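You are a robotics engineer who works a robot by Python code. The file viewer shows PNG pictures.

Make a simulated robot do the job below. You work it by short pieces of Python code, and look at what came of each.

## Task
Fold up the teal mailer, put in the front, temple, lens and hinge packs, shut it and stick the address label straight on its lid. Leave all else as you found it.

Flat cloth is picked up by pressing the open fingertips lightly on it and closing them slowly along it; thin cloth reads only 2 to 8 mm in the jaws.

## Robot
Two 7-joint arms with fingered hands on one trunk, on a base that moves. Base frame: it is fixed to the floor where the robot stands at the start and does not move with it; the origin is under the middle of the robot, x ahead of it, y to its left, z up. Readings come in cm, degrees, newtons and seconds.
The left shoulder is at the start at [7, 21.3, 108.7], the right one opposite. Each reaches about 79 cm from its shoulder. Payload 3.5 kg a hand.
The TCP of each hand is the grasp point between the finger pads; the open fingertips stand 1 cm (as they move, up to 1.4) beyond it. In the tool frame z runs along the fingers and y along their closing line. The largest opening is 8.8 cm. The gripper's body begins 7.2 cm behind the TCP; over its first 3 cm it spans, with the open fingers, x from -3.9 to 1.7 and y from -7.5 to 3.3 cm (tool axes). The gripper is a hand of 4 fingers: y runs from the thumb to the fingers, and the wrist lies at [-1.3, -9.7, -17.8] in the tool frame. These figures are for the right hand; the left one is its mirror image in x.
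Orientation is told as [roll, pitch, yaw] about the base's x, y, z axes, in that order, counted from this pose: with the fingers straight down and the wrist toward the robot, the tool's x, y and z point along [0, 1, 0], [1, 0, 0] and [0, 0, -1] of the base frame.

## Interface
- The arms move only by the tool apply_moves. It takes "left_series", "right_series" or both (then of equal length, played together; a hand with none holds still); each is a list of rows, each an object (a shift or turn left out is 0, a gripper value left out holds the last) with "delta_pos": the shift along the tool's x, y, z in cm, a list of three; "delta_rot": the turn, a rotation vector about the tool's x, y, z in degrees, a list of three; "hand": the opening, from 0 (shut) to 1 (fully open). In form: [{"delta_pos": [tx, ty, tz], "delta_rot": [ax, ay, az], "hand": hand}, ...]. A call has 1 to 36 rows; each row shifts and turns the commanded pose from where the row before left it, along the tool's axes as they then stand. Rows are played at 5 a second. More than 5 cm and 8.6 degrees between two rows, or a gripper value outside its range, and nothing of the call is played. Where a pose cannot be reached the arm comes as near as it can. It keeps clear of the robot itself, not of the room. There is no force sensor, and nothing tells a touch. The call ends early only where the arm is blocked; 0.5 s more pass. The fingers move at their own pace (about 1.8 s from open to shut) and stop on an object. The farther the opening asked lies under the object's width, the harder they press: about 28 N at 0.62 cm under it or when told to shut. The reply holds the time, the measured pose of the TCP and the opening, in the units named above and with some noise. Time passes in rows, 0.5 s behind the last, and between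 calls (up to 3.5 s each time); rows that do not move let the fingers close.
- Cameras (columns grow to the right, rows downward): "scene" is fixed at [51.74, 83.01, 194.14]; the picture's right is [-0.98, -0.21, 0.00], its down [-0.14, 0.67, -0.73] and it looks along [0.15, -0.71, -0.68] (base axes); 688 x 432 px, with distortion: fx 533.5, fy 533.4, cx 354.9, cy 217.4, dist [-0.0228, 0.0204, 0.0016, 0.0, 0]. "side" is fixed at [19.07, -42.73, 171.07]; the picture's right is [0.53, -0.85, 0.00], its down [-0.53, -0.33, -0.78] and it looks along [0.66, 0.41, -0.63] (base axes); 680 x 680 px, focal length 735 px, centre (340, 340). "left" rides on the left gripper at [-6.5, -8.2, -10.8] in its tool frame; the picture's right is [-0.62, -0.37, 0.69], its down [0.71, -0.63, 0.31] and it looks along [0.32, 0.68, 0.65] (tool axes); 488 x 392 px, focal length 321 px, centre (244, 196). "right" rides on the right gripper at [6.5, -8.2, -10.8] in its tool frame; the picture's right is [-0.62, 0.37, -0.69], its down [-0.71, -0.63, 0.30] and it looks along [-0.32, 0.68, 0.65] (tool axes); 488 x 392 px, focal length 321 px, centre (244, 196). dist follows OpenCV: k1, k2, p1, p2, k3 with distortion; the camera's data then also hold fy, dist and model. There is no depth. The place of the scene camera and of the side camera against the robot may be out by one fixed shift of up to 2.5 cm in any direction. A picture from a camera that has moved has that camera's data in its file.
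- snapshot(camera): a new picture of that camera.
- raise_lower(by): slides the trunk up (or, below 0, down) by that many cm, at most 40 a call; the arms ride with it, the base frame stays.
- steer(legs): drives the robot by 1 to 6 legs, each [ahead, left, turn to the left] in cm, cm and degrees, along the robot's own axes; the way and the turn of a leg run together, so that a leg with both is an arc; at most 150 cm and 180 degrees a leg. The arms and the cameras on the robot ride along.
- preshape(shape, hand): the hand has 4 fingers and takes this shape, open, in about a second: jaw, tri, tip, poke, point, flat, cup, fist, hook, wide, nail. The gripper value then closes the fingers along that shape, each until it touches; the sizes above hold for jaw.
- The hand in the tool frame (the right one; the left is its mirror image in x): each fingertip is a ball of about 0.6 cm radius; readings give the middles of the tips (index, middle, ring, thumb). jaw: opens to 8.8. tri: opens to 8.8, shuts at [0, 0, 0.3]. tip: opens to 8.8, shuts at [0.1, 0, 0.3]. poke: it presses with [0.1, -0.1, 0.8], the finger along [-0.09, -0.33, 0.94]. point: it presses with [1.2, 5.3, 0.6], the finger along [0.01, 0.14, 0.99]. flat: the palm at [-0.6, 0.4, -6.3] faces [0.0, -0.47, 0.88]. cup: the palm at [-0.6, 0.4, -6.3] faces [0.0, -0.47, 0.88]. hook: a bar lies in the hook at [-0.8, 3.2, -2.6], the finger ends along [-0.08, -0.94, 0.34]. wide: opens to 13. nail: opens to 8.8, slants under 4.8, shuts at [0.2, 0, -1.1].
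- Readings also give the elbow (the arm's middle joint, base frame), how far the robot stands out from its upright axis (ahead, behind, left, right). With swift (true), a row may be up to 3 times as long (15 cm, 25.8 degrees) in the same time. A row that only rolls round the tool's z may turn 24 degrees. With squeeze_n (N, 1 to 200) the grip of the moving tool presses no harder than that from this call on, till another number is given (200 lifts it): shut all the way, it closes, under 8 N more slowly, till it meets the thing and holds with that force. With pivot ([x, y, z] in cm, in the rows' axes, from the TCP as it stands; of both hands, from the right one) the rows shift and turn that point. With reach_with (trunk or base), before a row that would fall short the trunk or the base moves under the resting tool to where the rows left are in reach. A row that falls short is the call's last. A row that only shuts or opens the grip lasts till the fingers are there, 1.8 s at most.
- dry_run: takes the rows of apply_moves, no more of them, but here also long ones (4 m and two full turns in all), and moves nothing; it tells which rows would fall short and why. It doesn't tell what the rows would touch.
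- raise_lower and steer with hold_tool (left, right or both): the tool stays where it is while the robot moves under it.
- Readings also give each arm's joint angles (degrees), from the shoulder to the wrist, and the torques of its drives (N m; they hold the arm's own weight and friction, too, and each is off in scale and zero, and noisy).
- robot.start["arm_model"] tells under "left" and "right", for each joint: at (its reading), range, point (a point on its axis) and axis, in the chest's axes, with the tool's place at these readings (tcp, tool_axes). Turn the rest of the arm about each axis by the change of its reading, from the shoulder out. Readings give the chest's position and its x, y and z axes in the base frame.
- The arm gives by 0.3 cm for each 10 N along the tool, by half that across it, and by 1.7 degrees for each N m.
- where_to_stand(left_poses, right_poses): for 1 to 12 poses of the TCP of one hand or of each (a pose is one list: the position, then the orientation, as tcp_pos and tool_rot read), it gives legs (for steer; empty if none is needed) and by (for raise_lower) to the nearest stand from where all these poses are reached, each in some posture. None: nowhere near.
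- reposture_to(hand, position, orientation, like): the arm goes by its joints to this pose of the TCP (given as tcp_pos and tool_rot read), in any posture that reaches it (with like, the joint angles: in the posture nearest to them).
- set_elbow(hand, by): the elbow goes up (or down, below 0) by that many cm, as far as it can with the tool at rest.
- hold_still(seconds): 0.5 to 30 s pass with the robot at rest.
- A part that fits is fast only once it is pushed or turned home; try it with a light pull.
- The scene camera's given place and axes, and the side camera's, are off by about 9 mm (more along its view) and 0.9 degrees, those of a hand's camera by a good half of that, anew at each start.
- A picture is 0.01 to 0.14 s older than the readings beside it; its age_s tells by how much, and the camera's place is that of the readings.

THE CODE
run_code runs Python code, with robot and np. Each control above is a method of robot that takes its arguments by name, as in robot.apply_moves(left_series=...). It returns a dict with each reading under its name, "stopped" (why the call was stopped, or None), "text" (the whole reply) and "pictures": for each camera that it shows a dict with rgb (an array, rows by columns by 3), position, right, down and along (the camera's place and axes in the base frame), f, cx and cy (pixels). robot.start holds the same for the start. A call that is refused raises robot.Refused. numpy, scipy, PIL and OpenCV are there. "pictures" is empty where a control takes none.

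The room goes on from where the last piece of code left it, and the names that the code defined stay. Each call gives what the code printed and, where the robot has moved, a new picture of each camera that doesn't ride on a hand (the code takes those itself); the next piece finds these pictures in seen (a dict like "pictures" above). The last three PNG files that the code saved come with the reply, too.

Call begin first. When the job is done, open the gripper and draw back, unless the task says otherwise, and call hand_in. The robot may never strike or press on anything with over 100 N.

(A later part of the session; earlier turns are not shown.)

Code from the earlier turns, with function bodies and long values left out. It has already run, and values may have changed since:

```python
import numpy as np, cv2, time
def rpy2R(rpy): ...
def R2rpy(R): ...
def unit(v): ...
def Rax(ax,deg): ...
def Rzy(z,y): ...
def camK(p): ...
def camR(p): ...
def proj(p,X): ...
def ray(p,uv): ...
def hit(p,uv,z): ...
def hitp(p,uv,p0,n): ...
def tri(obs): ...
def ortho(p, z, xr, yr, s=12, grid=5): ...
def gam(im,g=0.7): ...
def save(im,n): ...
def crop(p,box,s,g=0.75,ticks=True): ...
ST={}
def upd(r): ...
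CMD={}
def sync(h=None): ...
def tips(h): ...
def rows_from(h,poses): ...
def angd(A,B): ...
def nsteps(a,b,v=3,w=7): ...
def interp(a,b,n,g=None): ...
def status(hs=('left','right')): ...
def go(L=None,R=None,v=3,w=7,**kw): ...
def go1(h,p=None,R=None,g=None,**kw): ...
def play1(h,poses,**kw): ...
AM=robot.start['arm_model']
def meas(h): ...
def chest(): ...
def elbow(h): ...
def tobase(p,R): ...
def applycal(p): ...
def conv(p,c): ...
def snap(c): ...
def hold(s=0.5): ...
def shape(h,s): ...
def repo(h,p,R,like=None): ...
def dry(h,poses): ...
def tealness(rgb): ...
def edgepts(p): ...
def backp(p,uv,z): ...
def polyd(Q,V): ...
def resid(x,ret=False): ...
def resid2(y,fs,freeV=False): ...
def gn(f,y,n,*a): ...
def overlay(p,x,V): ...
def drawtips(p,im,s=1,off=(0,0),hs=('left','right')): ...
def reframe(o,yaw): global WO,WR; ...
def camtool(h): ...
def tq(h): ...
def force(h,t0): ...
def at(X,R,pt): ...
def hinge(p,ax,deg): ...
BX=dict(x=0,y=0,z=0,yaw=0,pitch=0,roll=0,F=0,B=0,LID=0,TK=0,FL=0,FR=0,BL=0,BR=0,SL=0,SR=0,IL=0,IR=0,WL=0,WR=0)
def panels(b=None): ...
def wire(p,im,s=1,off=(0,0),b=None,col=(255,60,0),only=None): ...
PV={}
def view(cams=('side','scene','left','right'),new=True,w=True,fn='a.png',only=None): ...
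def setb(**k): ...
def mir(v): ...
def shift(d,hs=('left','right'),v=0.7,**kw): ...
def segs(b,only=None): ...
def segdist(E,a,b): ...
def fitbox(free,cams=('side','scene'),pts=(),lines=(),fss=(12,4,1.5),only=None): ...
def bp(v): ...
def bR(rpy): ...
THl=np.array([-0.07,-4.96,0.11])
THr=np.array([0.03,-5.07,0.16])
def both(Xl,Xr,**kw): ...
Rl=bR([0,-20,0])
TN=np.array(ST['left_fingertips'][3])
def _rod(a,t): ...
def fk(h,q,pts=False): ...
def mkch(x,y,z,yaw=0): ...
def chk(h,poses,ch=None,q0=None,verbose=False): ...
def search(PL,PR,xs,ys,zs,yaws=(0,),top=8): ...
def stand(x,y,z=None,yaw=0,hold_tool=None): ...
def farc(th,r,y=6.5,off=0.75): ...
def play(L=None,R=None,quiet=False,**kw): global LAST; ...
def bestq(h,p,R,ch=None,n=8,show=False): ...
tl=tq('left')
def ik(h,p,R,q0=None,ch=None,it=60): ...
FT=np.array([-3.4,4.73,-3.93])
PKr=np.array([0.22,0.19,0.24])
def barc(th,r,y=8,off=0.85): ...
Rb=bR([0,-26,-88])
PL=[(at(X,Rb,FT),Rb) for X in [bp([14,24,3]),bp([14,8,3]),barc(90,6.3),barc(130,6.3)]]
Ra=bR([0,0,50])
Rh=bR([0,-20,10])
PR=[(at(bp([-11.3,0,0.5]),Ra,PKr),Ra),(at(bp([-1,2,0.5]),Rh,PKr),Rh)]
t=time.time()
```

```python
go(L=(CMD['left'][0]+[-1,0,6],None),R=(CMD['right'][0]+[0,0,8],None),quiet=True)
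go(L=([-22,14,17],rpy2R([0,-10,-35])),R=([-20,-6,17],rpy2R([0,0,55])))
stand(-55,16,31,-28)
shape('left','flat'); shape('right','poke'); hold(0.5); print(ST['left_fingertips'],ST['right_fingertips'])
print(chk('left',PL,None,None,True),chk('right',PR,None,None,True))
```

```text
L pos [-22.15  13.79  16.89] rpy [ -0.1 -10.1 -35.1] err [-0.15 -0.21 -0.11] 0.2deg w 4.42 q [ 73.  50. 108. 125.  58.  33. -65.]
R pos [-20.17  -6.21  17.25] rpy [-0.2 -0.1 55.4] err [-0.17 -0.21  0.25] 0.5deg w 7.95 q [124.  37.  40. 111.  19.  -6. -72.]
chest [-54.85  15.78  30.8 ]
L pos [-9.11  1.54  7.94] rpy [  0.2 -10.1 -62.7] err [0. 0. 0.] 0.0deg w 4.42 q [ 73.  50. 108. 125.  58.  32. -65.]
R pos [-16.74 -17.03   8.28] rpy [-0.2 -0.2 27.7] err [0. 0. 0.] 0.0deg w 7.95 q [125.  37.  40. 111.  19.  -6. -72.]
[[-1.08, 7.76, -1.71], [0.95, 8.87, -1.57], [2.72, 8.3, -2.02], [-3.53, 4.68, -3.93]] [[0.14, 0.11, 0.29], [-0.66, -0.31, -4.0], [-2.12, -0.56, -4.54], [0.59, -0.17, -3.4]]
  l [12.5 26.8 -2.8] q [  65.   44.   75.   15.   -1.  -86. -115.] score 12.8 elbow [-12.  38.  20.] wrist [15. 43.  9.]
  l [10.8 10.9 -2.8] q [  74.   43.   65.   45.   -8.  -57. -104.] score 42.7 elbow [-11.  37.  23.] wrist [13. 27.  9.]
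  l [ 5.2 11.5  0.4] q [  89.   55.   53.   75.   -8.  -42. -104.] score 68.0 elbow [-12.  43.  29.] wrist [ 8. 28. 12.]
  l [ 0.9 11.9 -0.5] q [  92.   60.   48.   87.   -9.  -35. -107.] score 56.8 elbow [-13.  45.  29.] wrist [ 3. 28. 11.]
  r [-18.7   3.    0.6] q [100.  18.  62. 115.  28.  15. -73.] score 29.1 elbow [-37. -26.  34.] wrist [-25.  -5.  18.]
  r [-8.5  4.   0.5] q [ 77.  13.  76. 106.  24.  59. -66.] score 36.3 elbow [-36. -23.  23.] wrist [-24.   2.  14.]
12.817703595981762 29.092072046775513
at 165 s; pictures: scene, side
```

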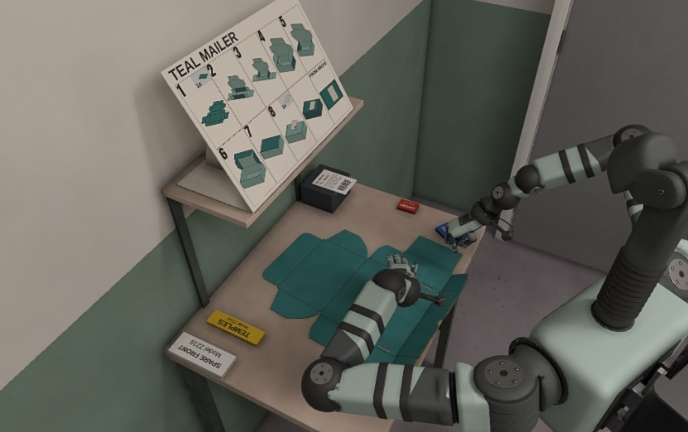

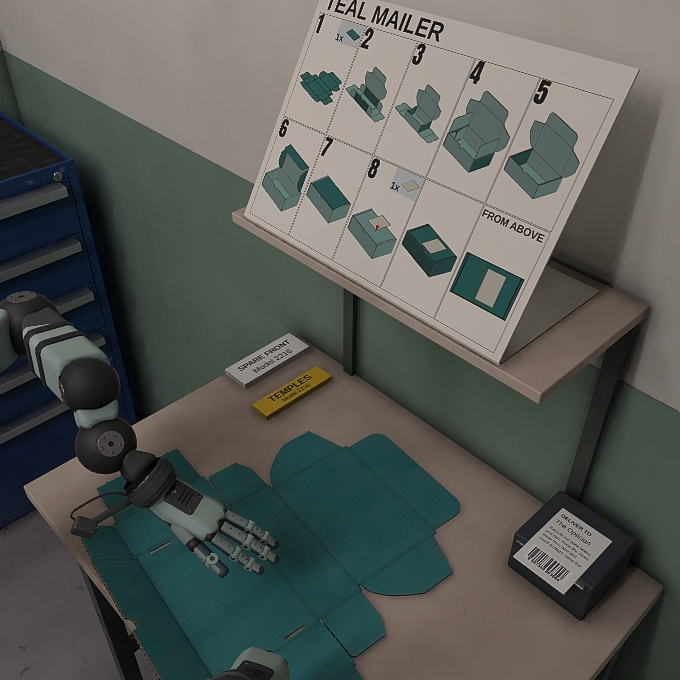

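```python
go(L=(at(bp([10,20,12]),Rb,FT),Rb),R=(at(bp([-11.0,-1,8]),Ra,PKr),Ra))
go1('left',at(bp([13.5,24.5,8]),Rb,FT),quiet=True); go1('left',at(bp([13.5,24.5,3.2]),Rb,FT),v=1.5); print(tips('left'))
t0=tq('right')
go1('right',at(bp([-11.0,-1,3.8]),Ra,PKr),quiet=True)
go1('right',at(bp([-11.4,-1,0.6]),Ra,PKr),v=0.4); print(force('right',t0),tips('right')[0])
view()
```

```text
L pos [ 8.13 23.34  6.11] rpy [ -0.1 -26.  -93.8] err [ 0.01  0.08 -0.11] 0.2deg w 0.0 q [  76.   67.   96.   64.   47.  -55. -142.]
R pos [-18.53   1.78   7.88] rpy [-0.   0.2 44.1] err [-0.03 -0.2  -0.19] 0.2deg w 0.0 q [121.  16.  52. 120.  19.   4. -61.]
L pos [12.13 27.39 -2.86] rpy [ -0.2 -26.1 -93.7] err [ 0.07  0.02 -0.28] 0.3deg w 0.0 q [  67.   44.   75.   15.   20.  -86. -135.]
[[10.7  21.23  2.08]
 [12.61 20.07  2.45]
 [14.43 20.66  2.6 ]
 [ 8.64 25.14  2.82]]
R pos [-18.62   1.98   0.92] rpy [ 0.1 -0.1 44.1] err [ 0.29 -0.05  0.25] 0.2deg w 0.0 q [110.  13.  47. 116.  13.  12. -68.]
[1.54 2.68 4.76] [-18.87   1.97   0.71]
at 175 s; pictures: scene, side, a.png
```

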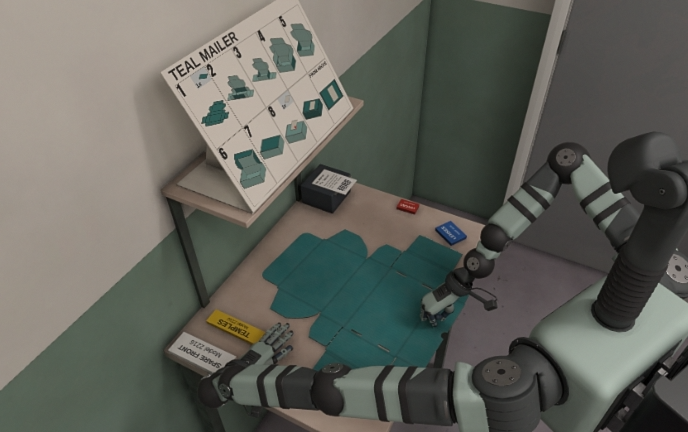

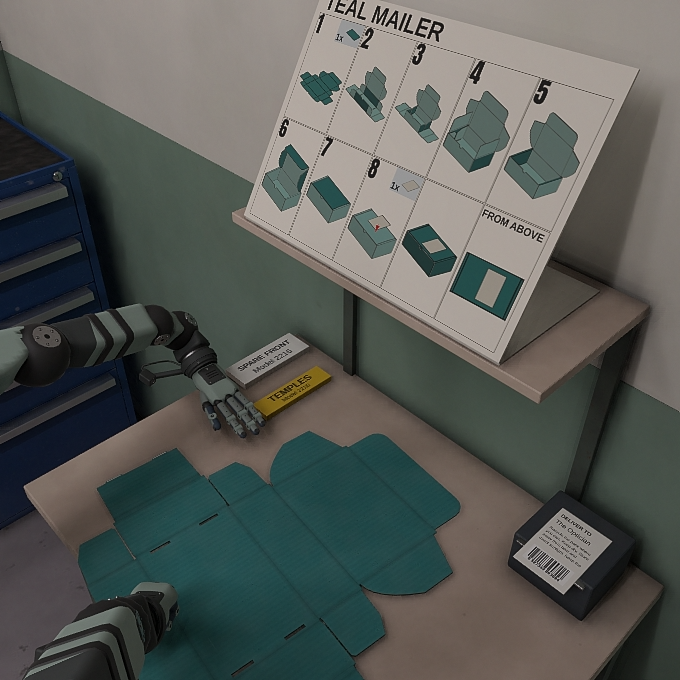

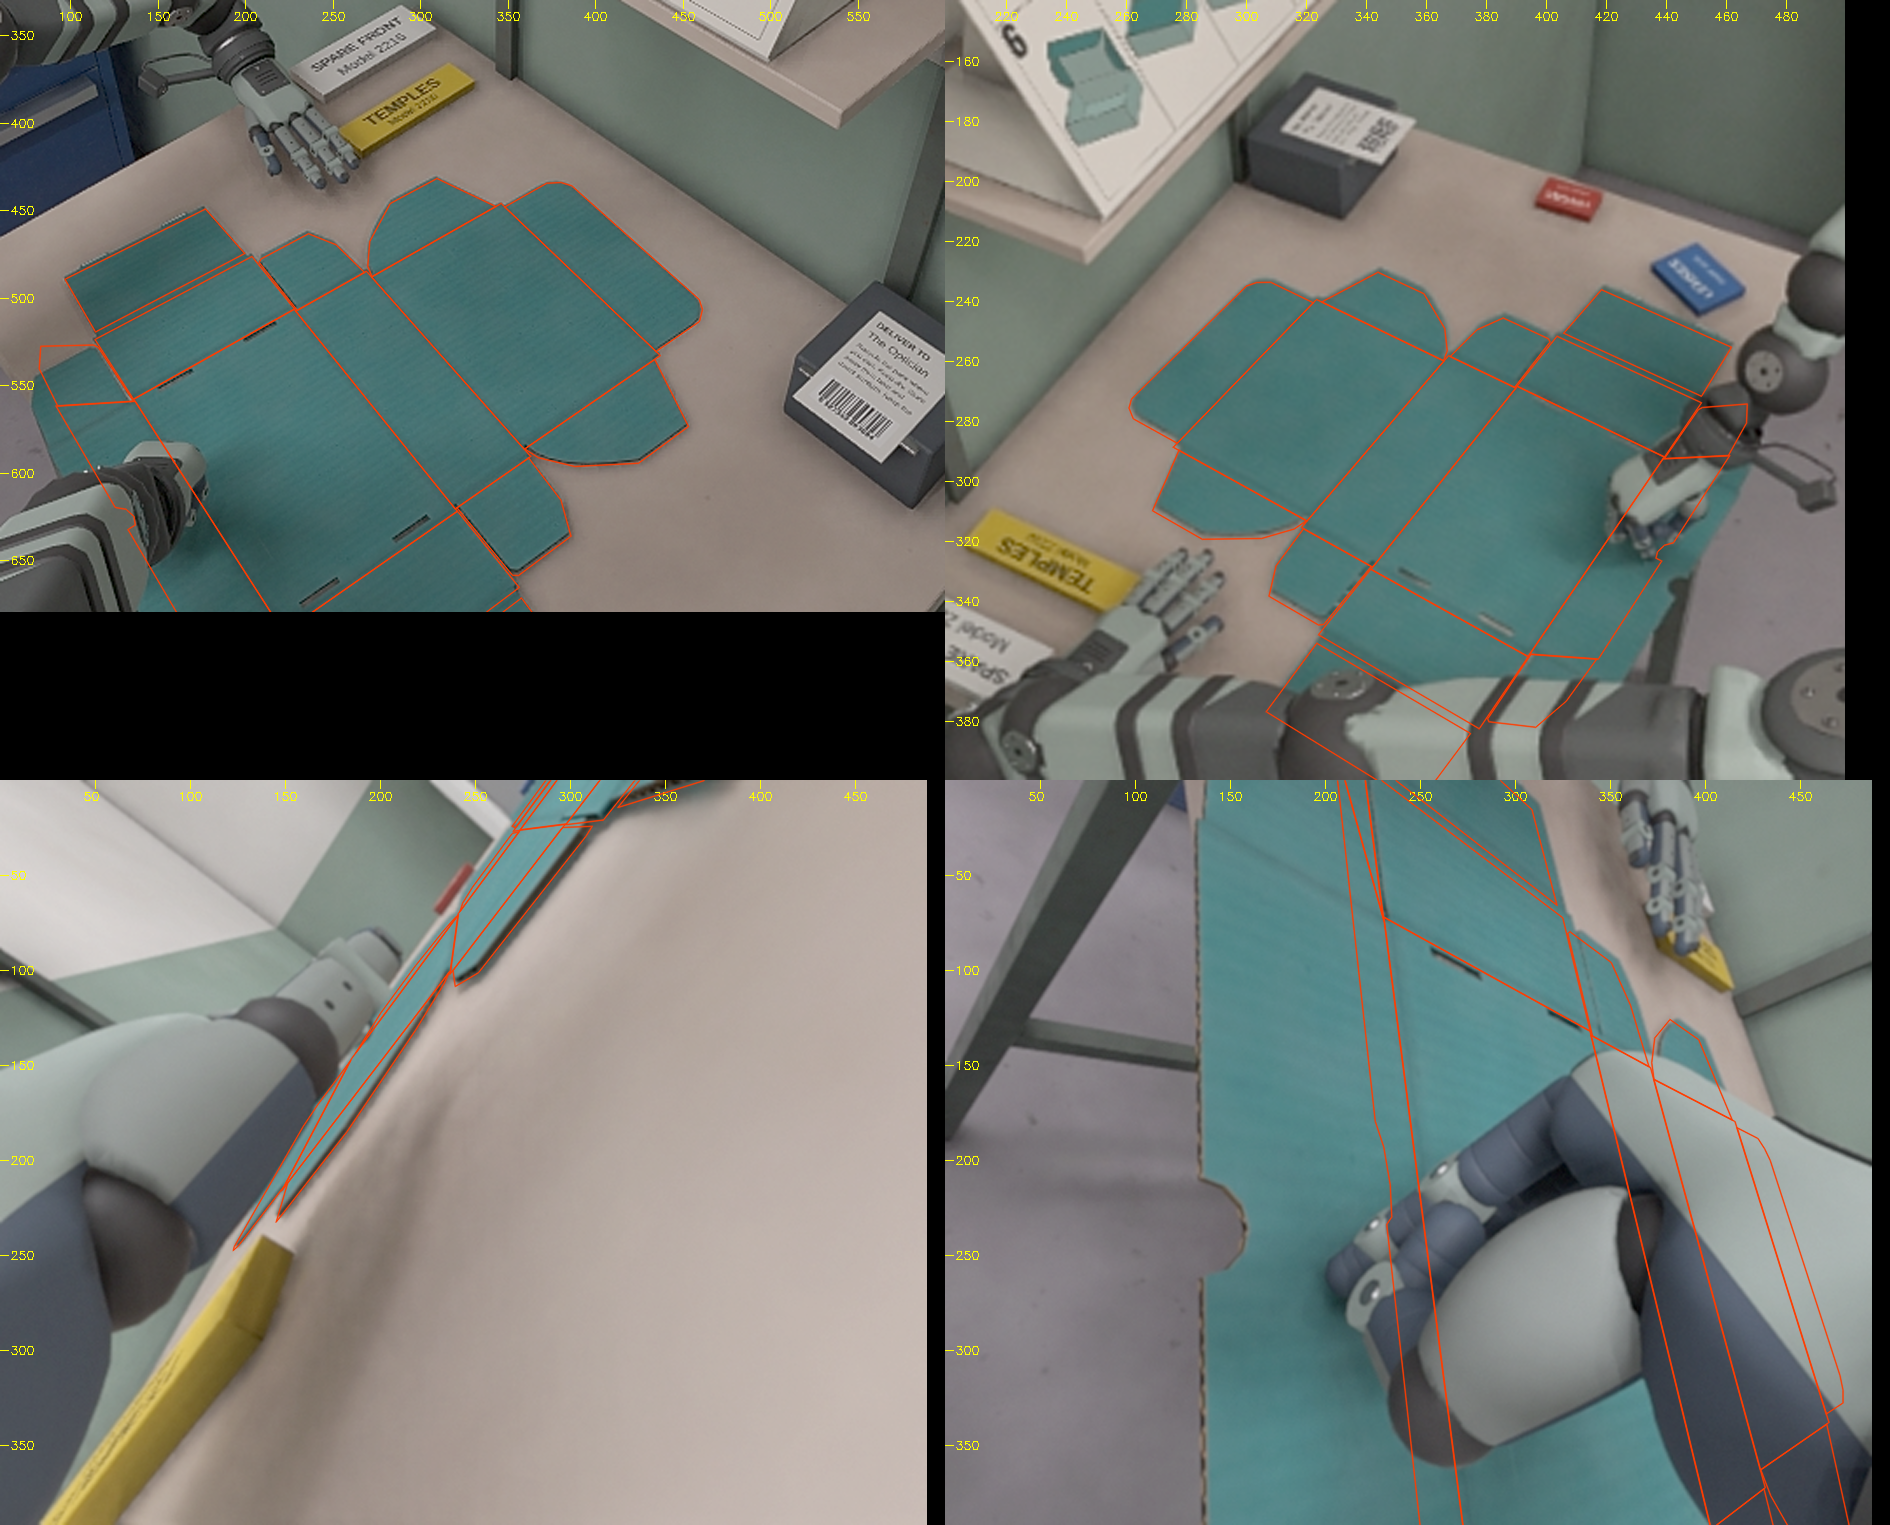

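```python
go1('right',at(bp([-11.0,-1,7]),Ra,PKr),v=1); hold(1)
setb(F=30); view()
fitbox(['x','y','yaw','F'],('side','scene')); view(new=False)
```

```text
R pos [-18.31   1.88   6.86] rpy [ 0.1  0.2 44.1] err [ 0.2  -0.1  -0.21] 0.2deg w 0.0 q [120.  15.  52. 119.  18.   5. -62.]
{'x': -7.46, 'y': 2.17, 'yaw': -6.05, 'F': 9.45} rms 0.59
at 178 s; pictures: scene, side, a.png
```

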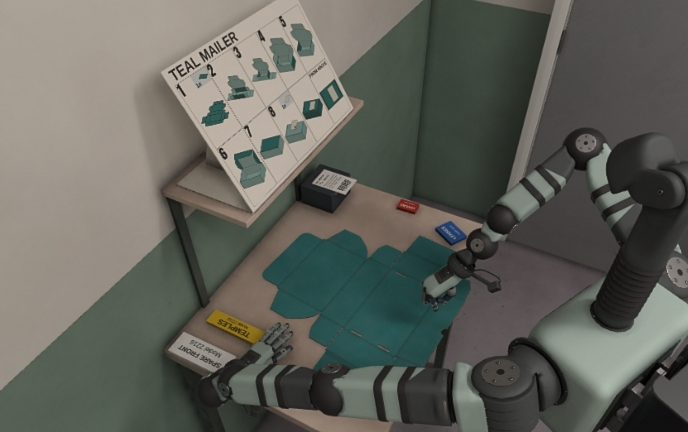

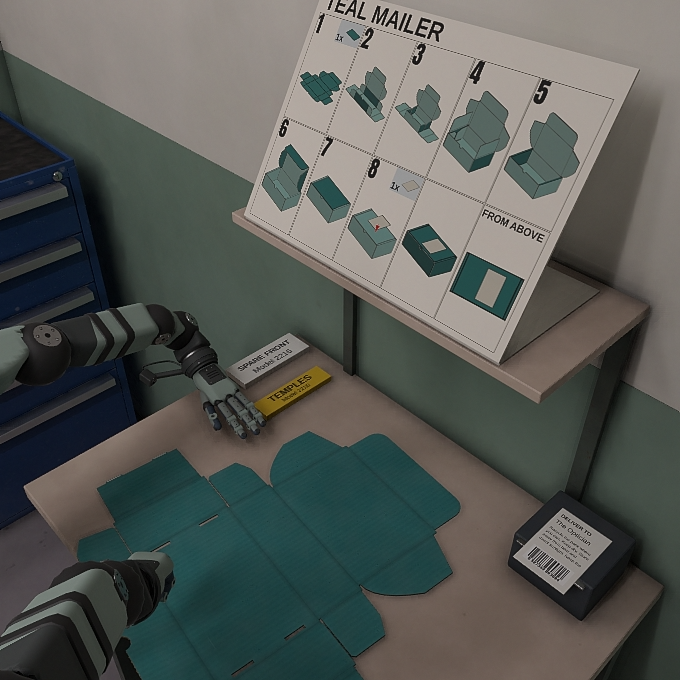

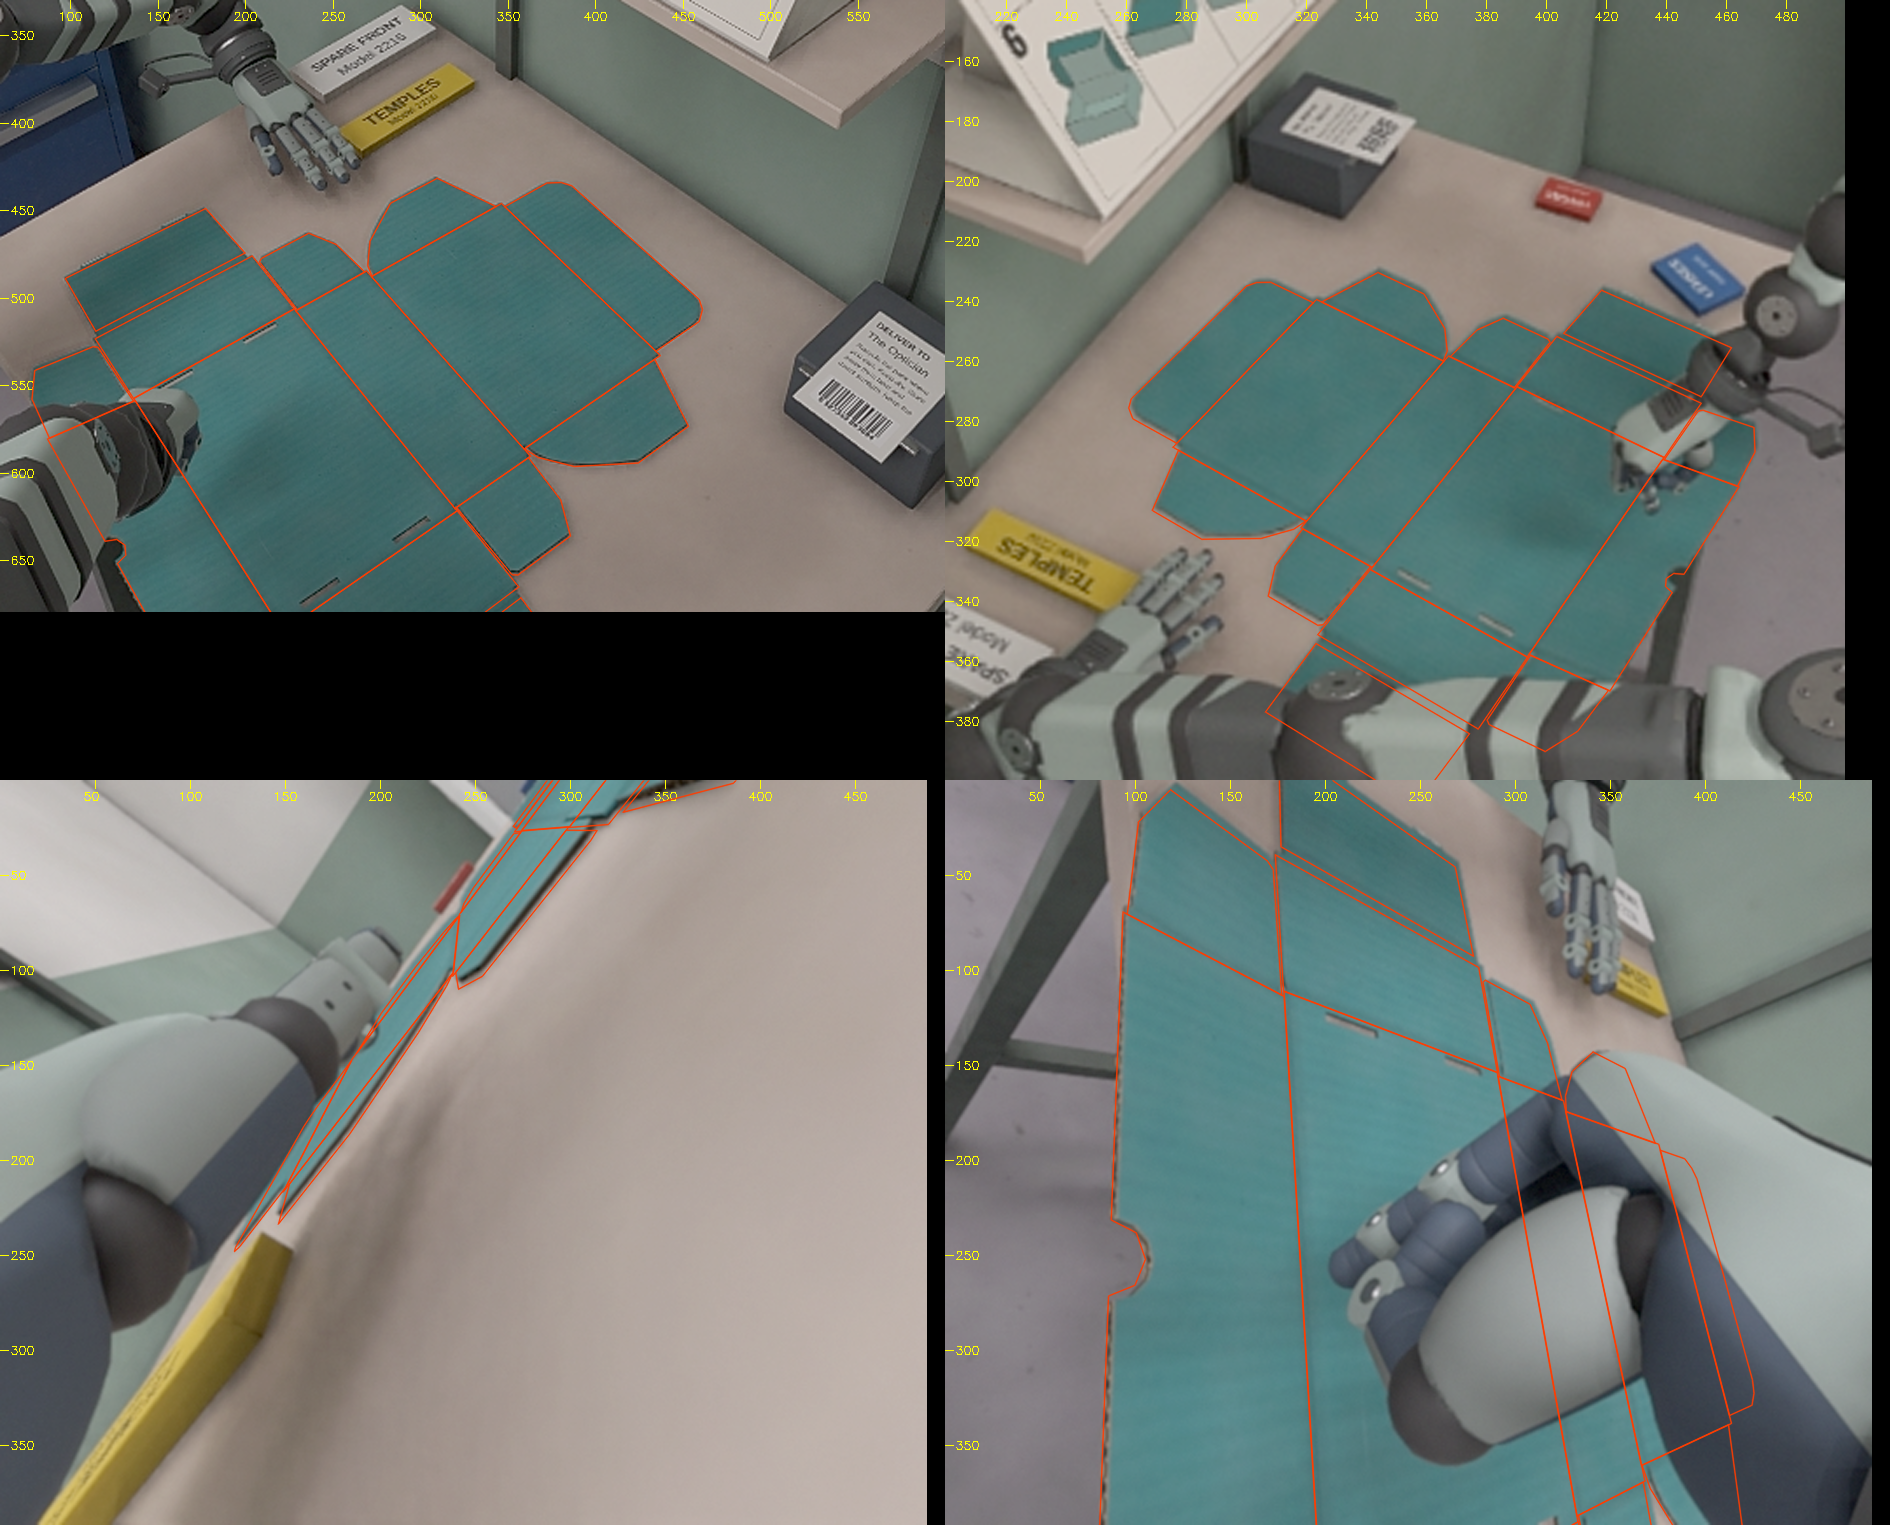

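```python
Rl=rpy2R([0,-12,-25]); Rr=rpy2R([0,-12,25])
print(bp([8.3,23,0]),bp([8.3,-23,0]))
PL=[(at(X,Rl,THl),Rl) for X in [[3.2,24.2,0.3],[-7.5,25,0.3]]]
PR=[(at(X,Rr,THr),Rr) for X in [[-1.6,-21.6,0.3],[-7.5,-21,0.3]]]
search(PL,PR,[-56,-61,-66],[4,10,16],[31],[0,-14,-28])
```

```text
[ 3.22 24.17 -0.17] [ -1.63 -21.58  -0.17]
[44.7, 44.7, 46.6, -61.0, 4.0, 31.0, 0.0]
[44.4, 44.4, 51.1, -61.0, 10.0, 31.0, 0.0]
[39.6, 39.6, 58.1, -61.0, 16.0, 31.0, 0.0]
[37.0, 37.0, 57.5, -66.0, 4.0, 31.0, 0.0]
[34.7, 34.7, 53.4, -66.0, 10.0, 31.0, 0.0]
[34.2, 34.2, 45.8, -56.0, 16.0, 31.0, 0.0]
[33.3, 33.3, 43.1, -61.0, 4.0, 31.0, -14.0]
[33.0, 33.0, 42.6, -61.0, 16.0, 31.0, -14.0]
at 178 s; pictures: none, as the robot has not moved
```

```python
go(L=(CMD['left'][0]+[0,-2,10],None),R=([-14,-12,12],rpy2R([0,-10,20])),quiet=True)
go(L=([0,20,13],rpy2R([0,-12,-45])))
stand(-61,14,31,-12)
shape('left','tip'); shape('right','tip')
both([3.2,24.2,6],[-1.6,-21.6,6]); go(L=(None,None,1),R=(None,None,1),quiet=True)
both([3.2,24.2,1.2],[-1.6,-21.6,1.2],quiet=True); t0=tq('right'); tl=tq('left'); print(tips('left')[3],tips('right')[3])
view()
```

```text
L pos [ 0.14 19.85 12.83] rpy [ -0.3 -12.  -44.9] err [ 0.14 -0.15 -0.17] 0.3deg w 0.0 q [ 81.  85. 106. 128.  51.  16. -70.]
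chest [-60.79  13.91  30.75]
L pos [-9.26 33.12 12.76] rpy [ -0.3 -12.1 -28.7] err [0. 0. 0.] 0.0deg w 0.0 q [ 81.  85. 106. 128.  51.  16. -70.]
R pos [-14.22  -1.43  11.7 ] rpy [-0.2 -9.7 36.2] err [0. 0. 0.] 0.0deg w 0.0 q [125.  35.  46. 118.  17.   9. -60.]
L pos [ 7.62 22.32  7.24] rpy [ -0.2 -12.  -25.1] err [0.01 0.1  0.1 ] 0.2deg w 7.56 q [ 81.  47.  99.  84.  43.  22. -79.]
R pos [  3.18 -19.47   7.2 ] rpy [  0.2 -11.8  25.2] err [ 0.3   0.08 -0.01] 0.4deg w 7.9 q [104.  29.  42.  61.   5. -20. -68.]
[ 3.32 24.43  1.11] [ -1.24 -21.51   1.42]
at 196 s; pictures: scene, side, a.png
```

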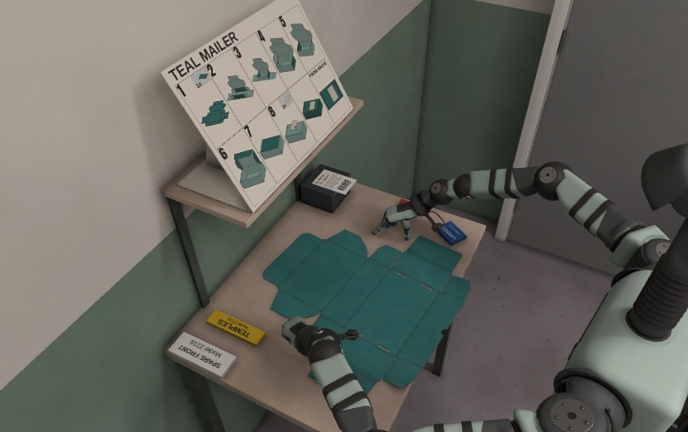

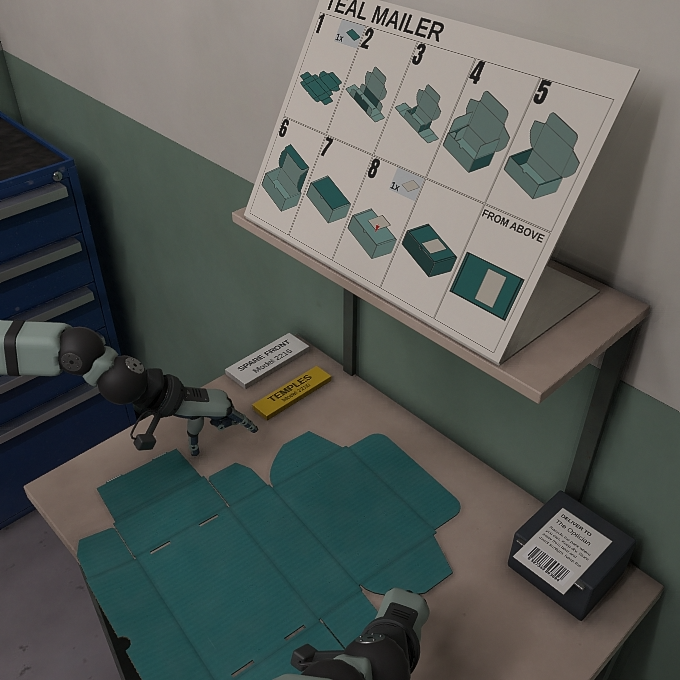

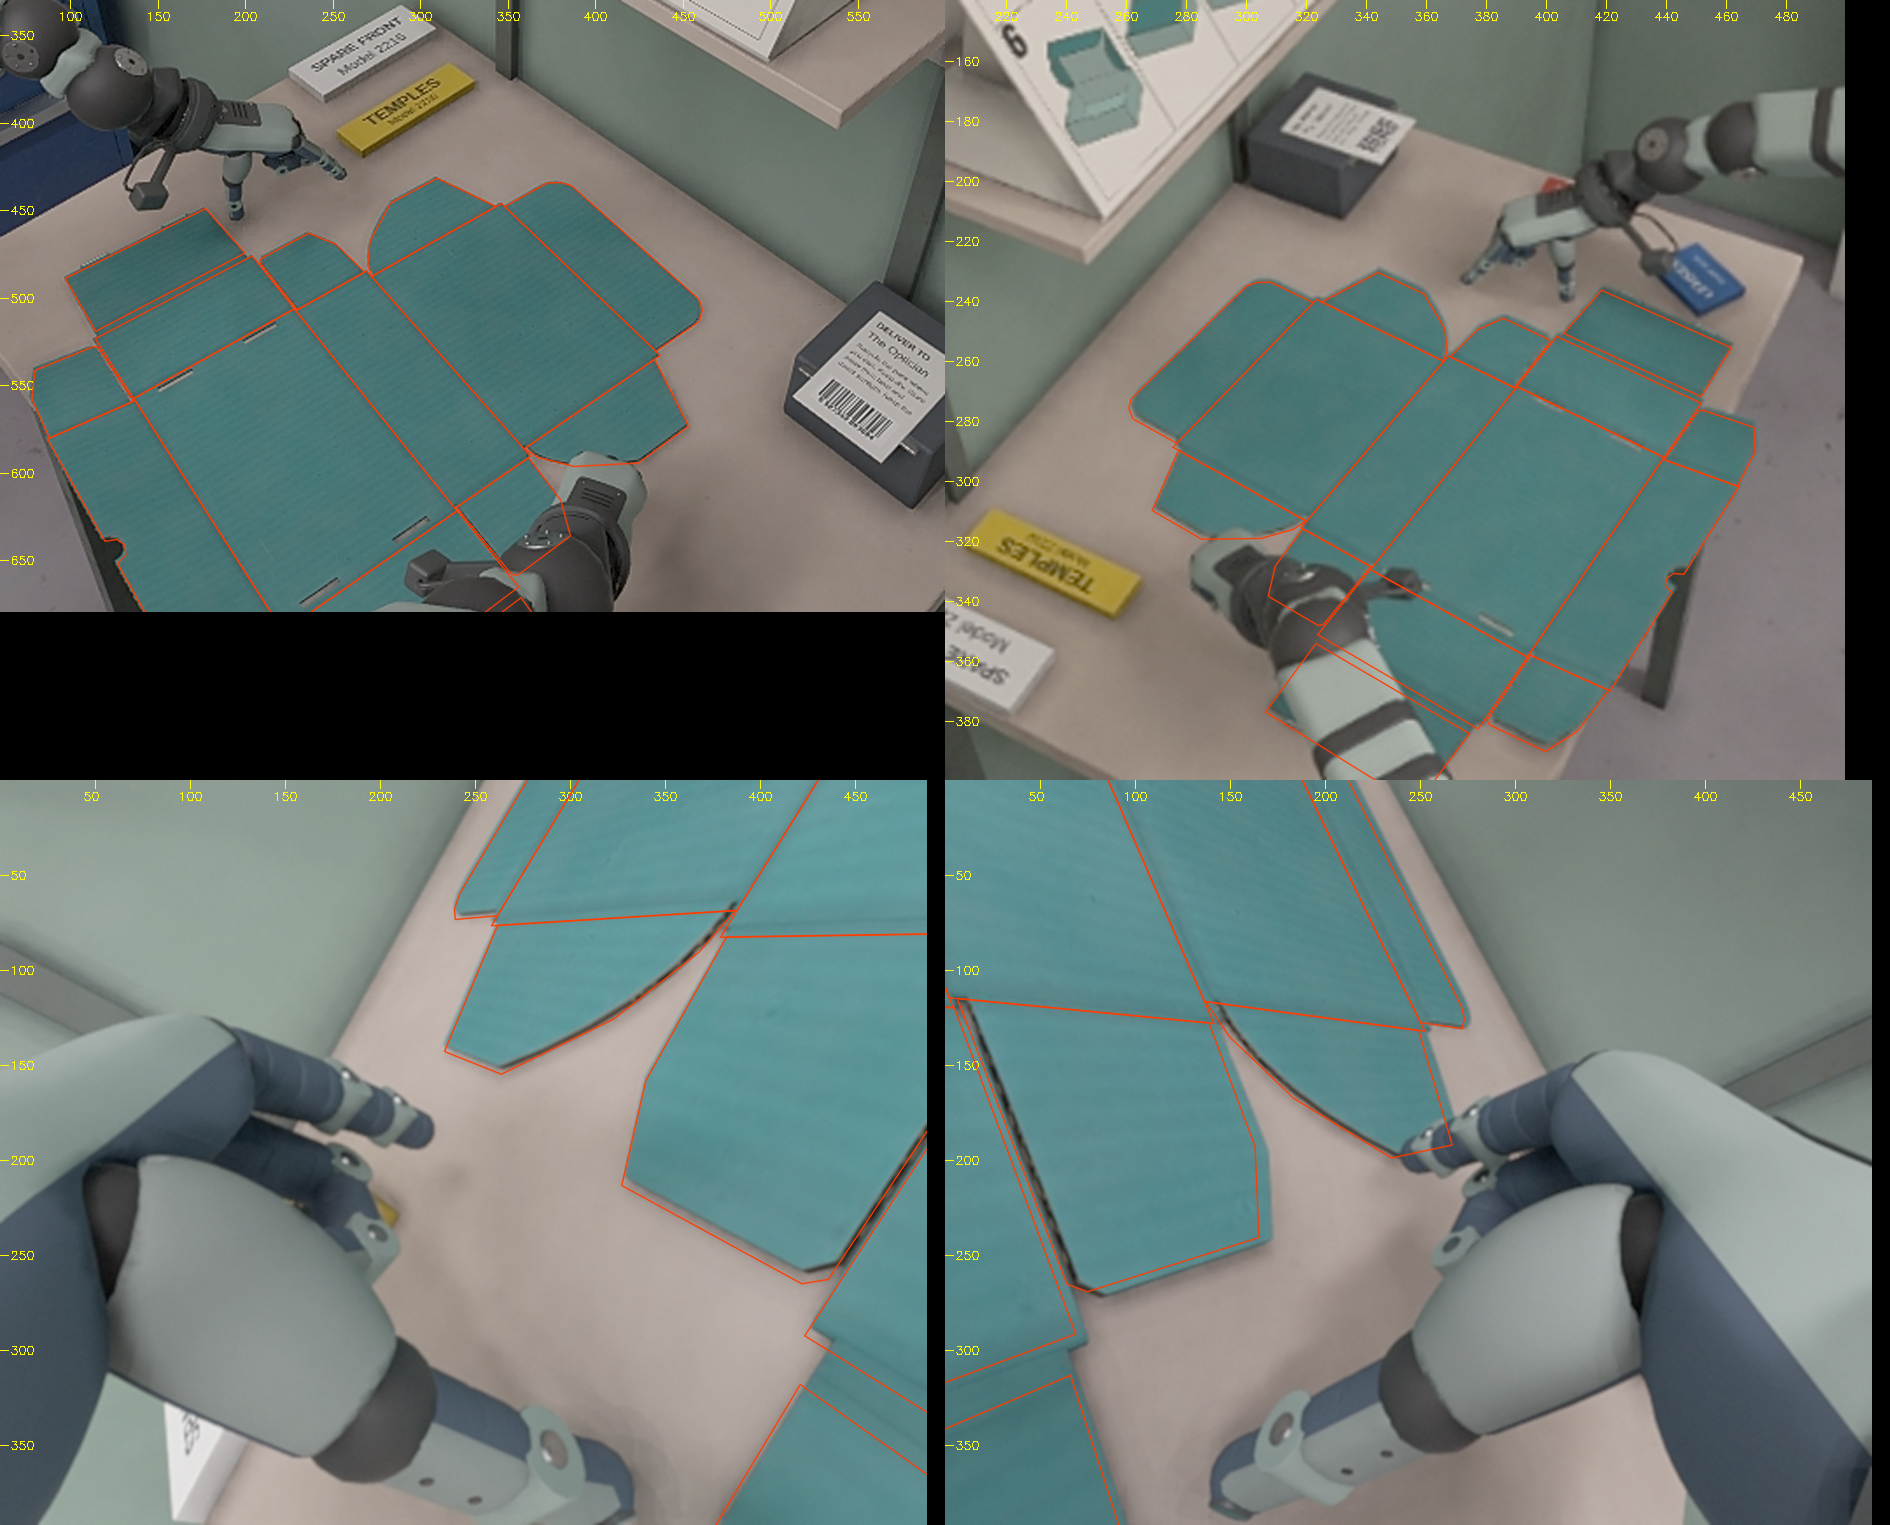

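```python
both([3.2,24.2,0.35],[-1.6,-21.6,0.2],quiet=True)
both([-3.0,25.2,0.35],[-3.3,-21.2,0.2],v=0.7,quiet=True)
both([-8.1,26.0,0.35],[-8.3,-20.4,0.2],v=0.6); print(force('left',tl),force('right',t0),tips('left')[3],tips('right')[3])
shift([1,0,0.3],quiet=True); shift([0,0,10],v=3,quiet=True)
setb(x=-15.3,y=2.7,yaw=0); view(); fitbox(['x','y','yaw'],('side','scene','left','right')); view(new=False)
```

```text
L pos [-3.7  23.95  1.61] rpy [ -0.2 -11.9 -25.1] err [-0.01 -0.07  0.12] 0.3deg w 8.22 q [ 70.  62.  95. 112.  33.  36. -76.]
R pos [ -3.6  -18.16   1.57] rpy [  0.2 -11.8  25.2] err [0.22 0.18 0.16] 0.4deg w 8.2 q [104.  39.  40.  81.   2.  -6. -74.]
[ 2.26 -0.5   3.09] [-4.63 -3.42  6.7 ] [-8.17 26.02  0.46] [ -8.16 -20.22   0.44]
{'x': -15.3, 'y': 2.7, 'yaw': 0.0} rms 0.67
at 209 s; pictures: scene, side, a.png
```

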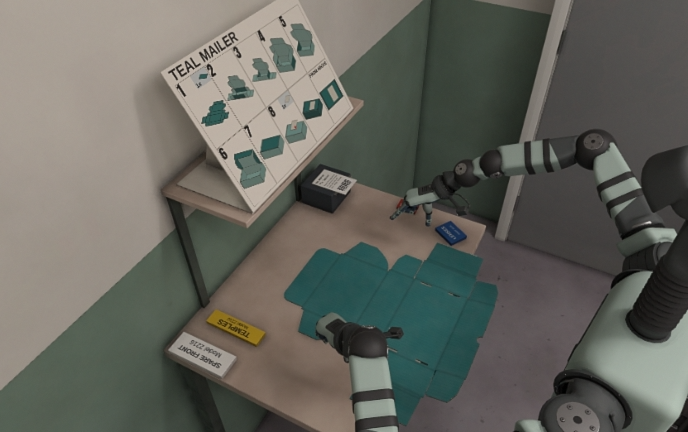

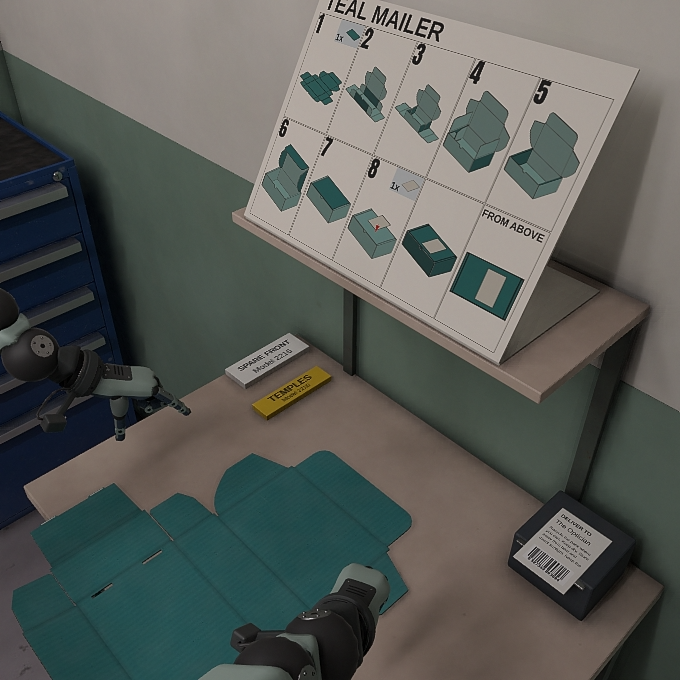

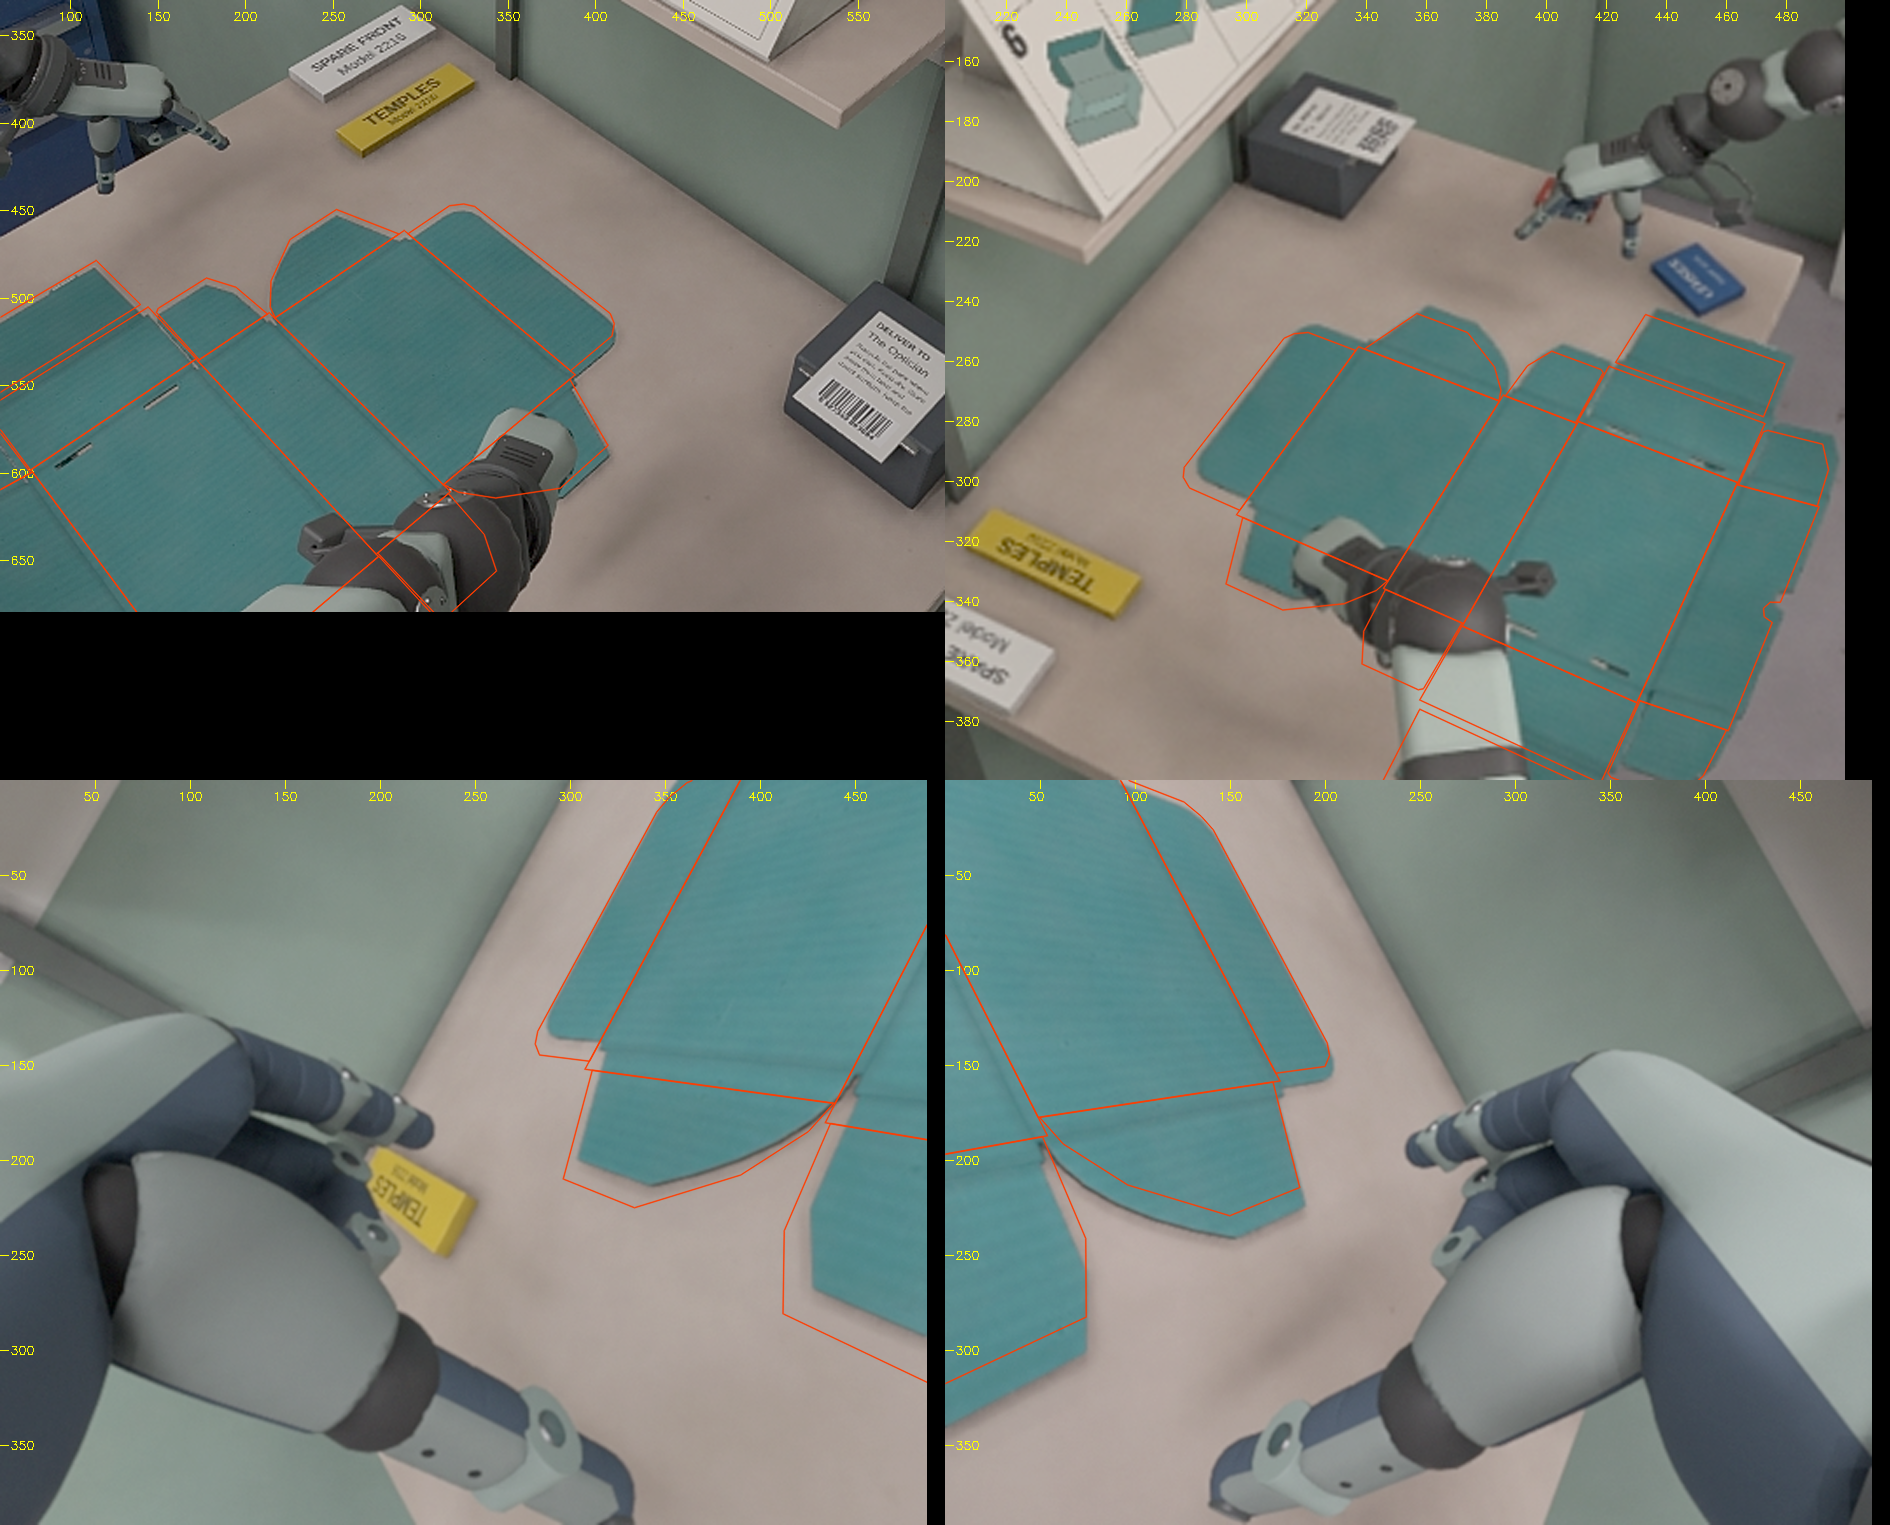

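```python
def fitbox(free,cams=('side','scene'),pts=(),lines=(),fss=(12,4,1.5),only=None):
    E={c:edgepts(PV[c]) for c in cams}; E={c:e for c,e in E.items() if len(e)>5}
    y0=np.array([BX[k] for k in free],float)
    def f(y,fs):
        b=dict(BX); b.update(zip(free,y)); out=[(y-y0)*0.02]
        A,B=segs(b,only)
        for c,e in E.items():
            p=PV[c]; ok=((A-p['position'])@p['along']>2)&((B-p['position'])@p['along']>2)
            if not ok.any(): continue
            d=np.abs(segdist(e,proj(p,A[ok]),proj(p,B[ok])))*(0.3 if c in('left','right') else 1)
            out.append(fs*np.sqrt(np.log1p((d/fs)**2))*0.3)
        P=panels(b)
        for c,uv,n,i in pts: out.append((proj(PV[c],P[n][1][i])[0]-uv)*(0.5 if c in('left','right') else 1))
        for c,uv,n,i,j in lines:
            a,bb=proj(PV[c],P[n][1][[i,j]]); d=unit(bb-a); out.append([(d[0]*(uv[1]-a[1])-d[1]*(uv[0]-a[0]))*(0.5 if c in('left','right') else 1)])
        return np.concatenate(out)
    y=y0.copy()
    for fs in fss:
        for k in range(7):
            r=f(y,fs); J=np.array([(f(y+1e-3*e,fs)-r)/1e-3 for e in np.eye(len(y))]).T
            d=-np.linalg.lstsq(J,r,rcond=None)[0]
            for s in(1,0.4,0.1):
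                if (f(y+s*d,fs)**2).sum()<(r**2).sum(): y=y+s*d; break
            else: break
    BX.update({k:round(float(v),2) for k,v in zip(free,y)}); print({k:BX[k] for k in free},'rms',np.sqrt(np.mean(f(y,fss[-1])**2)).round(2))
fitbox(['x','y','yaw'],('side','scene','left','right'))
Rb=bR([0,-26,-88]); Ra=bR([0,0,40]); Rh=bR([0,-20,15])
PL=[(at(X,Rb,FT),Rb) for X in [bp([12,24,3]),bp([12,8,3]),barc(90,6.3),barc(135,6.3)]]
PR=[(at(bp([-6.8,0,-0.3]),Ra,PKr),Ra),(at(bp([-1,2,0.5]),Rh,PKr),Rh)]
search(PL,PR,[-56,-61,-66],[8,14,20],[31],[-12,-20,-28])
```

```text
{'x': -15.85, 'y': 1.74, 'yaw': -0.01} rms 0.48
[41.1, 47.9, 41.1, -66.0, 20.0, 31.0, -28.0]
[35.0, 35.0, 36.5, -66.0, 20.0, 31.0, -20.0]
[34.1, 40.2, 34.1, -66.0, 14.0, 31.0, -28.0]
[33.5, 43.1, 33.5, -61.0, 14.0, 31.0, -28.0]
[32.1, 44.6, 32.1, -61.0, 20.0, 31.0, -28.0]
[30.0, 43.9, 30.0, -61.0, 8.0, 31.0, -28.0]
[29.6, 44.5, 29.6, -61.0, 8.0, 31.0, -20.0]
[27.0, 27.0, 38.0, -66.0, 14.0, 31.0, -20.0]
at 209 s; pictures: none, as the robot has not moved
```

```python
go(L=([-10,24,14],rpy2R([0,-15,-45])),R=([-12,-8,14],rpy2R([0,0,45])),quiet=True)
stand(-63,17,31,-28)
shape('left','flat'); shape('right','poke')
go(L=(at(bp([10,22,11]),Rb,FT),Rb),R=(at(bp([-6.5,0,6]),Ra,PKr),Ra))
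go1('left',at(bp([13,24.5,8]),Rb,FT),quiet=True); go1('left',at(bp([13,24.5,3.1]),Rb,FT),v=1.5); print(tips('left'))
go1('right',at(bp([-6.6,0,1.2]),Ra,PKr),quiet=True); t0=tq('right')
go1('right',at(bp([-6.5,0,-0.4]),Ra,PKr),v=0.2); print(force('right',t0),tips('right')[0])
view()
```

```text
chest [-63.06  17.06  30.81]
L pos [-11.36  12.89  14.24] rpy [  0.  -14.9 -60.9] err [0. 0. 0.] 0.0deg w 8.12 q [ 83.  74. 106. 127.  48.  13. -75.]
R pos [-22.27 -17.48  14.03] rpy [ 0.1  0.1 29.4] err [0. 0. 0.] 0.0deg w 7.98 q [130.  35.  41. 103.  21. -18. -70.]
L pos [-2.48 26.51  5.15] rpy [  0.1 -26.1 -87.7] err [ 0.06  0.13 -0.07] 0.4deg w 0.0 q [  73.   78.   91.   80.   28.  -48. -127.]
R pos [-22.21   1.29   6.  ] rpy [-0.1  0.  39.9] err [ 0.14 -0.16 -0.07] 0.1deg w 0.03 q [118.  13.  49. 110.  17.   2. -61.]
L pos [ 0.43 28.67 -3.01] rpy [  0.  -26.1 -87.8] err [-0.03 -0.21 -0.33] 0.2deg w 0.0 q [  64.   66.   87.   57.   20.  -60. -131.]
[[-0.2  22.28  2.36]
 [ 1.56 21.47  2.4 ]
 [ 3.39 22.26  2.5 ]
 [-2.91 26.13  2.61]]
R pos [-21.95   1.36  -0.2 ] rpy [ 0.  -0.1 39.9] err [ 0.4  -0.09  0.13] 0.1deg w 0.03 q [108.  11.  46. 105.  13.   7. -67.]
[-0.45  1.32  1.86] [-22.07   1.41  -0.36]
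at 227 s; pictures: scene, side, a.png
```

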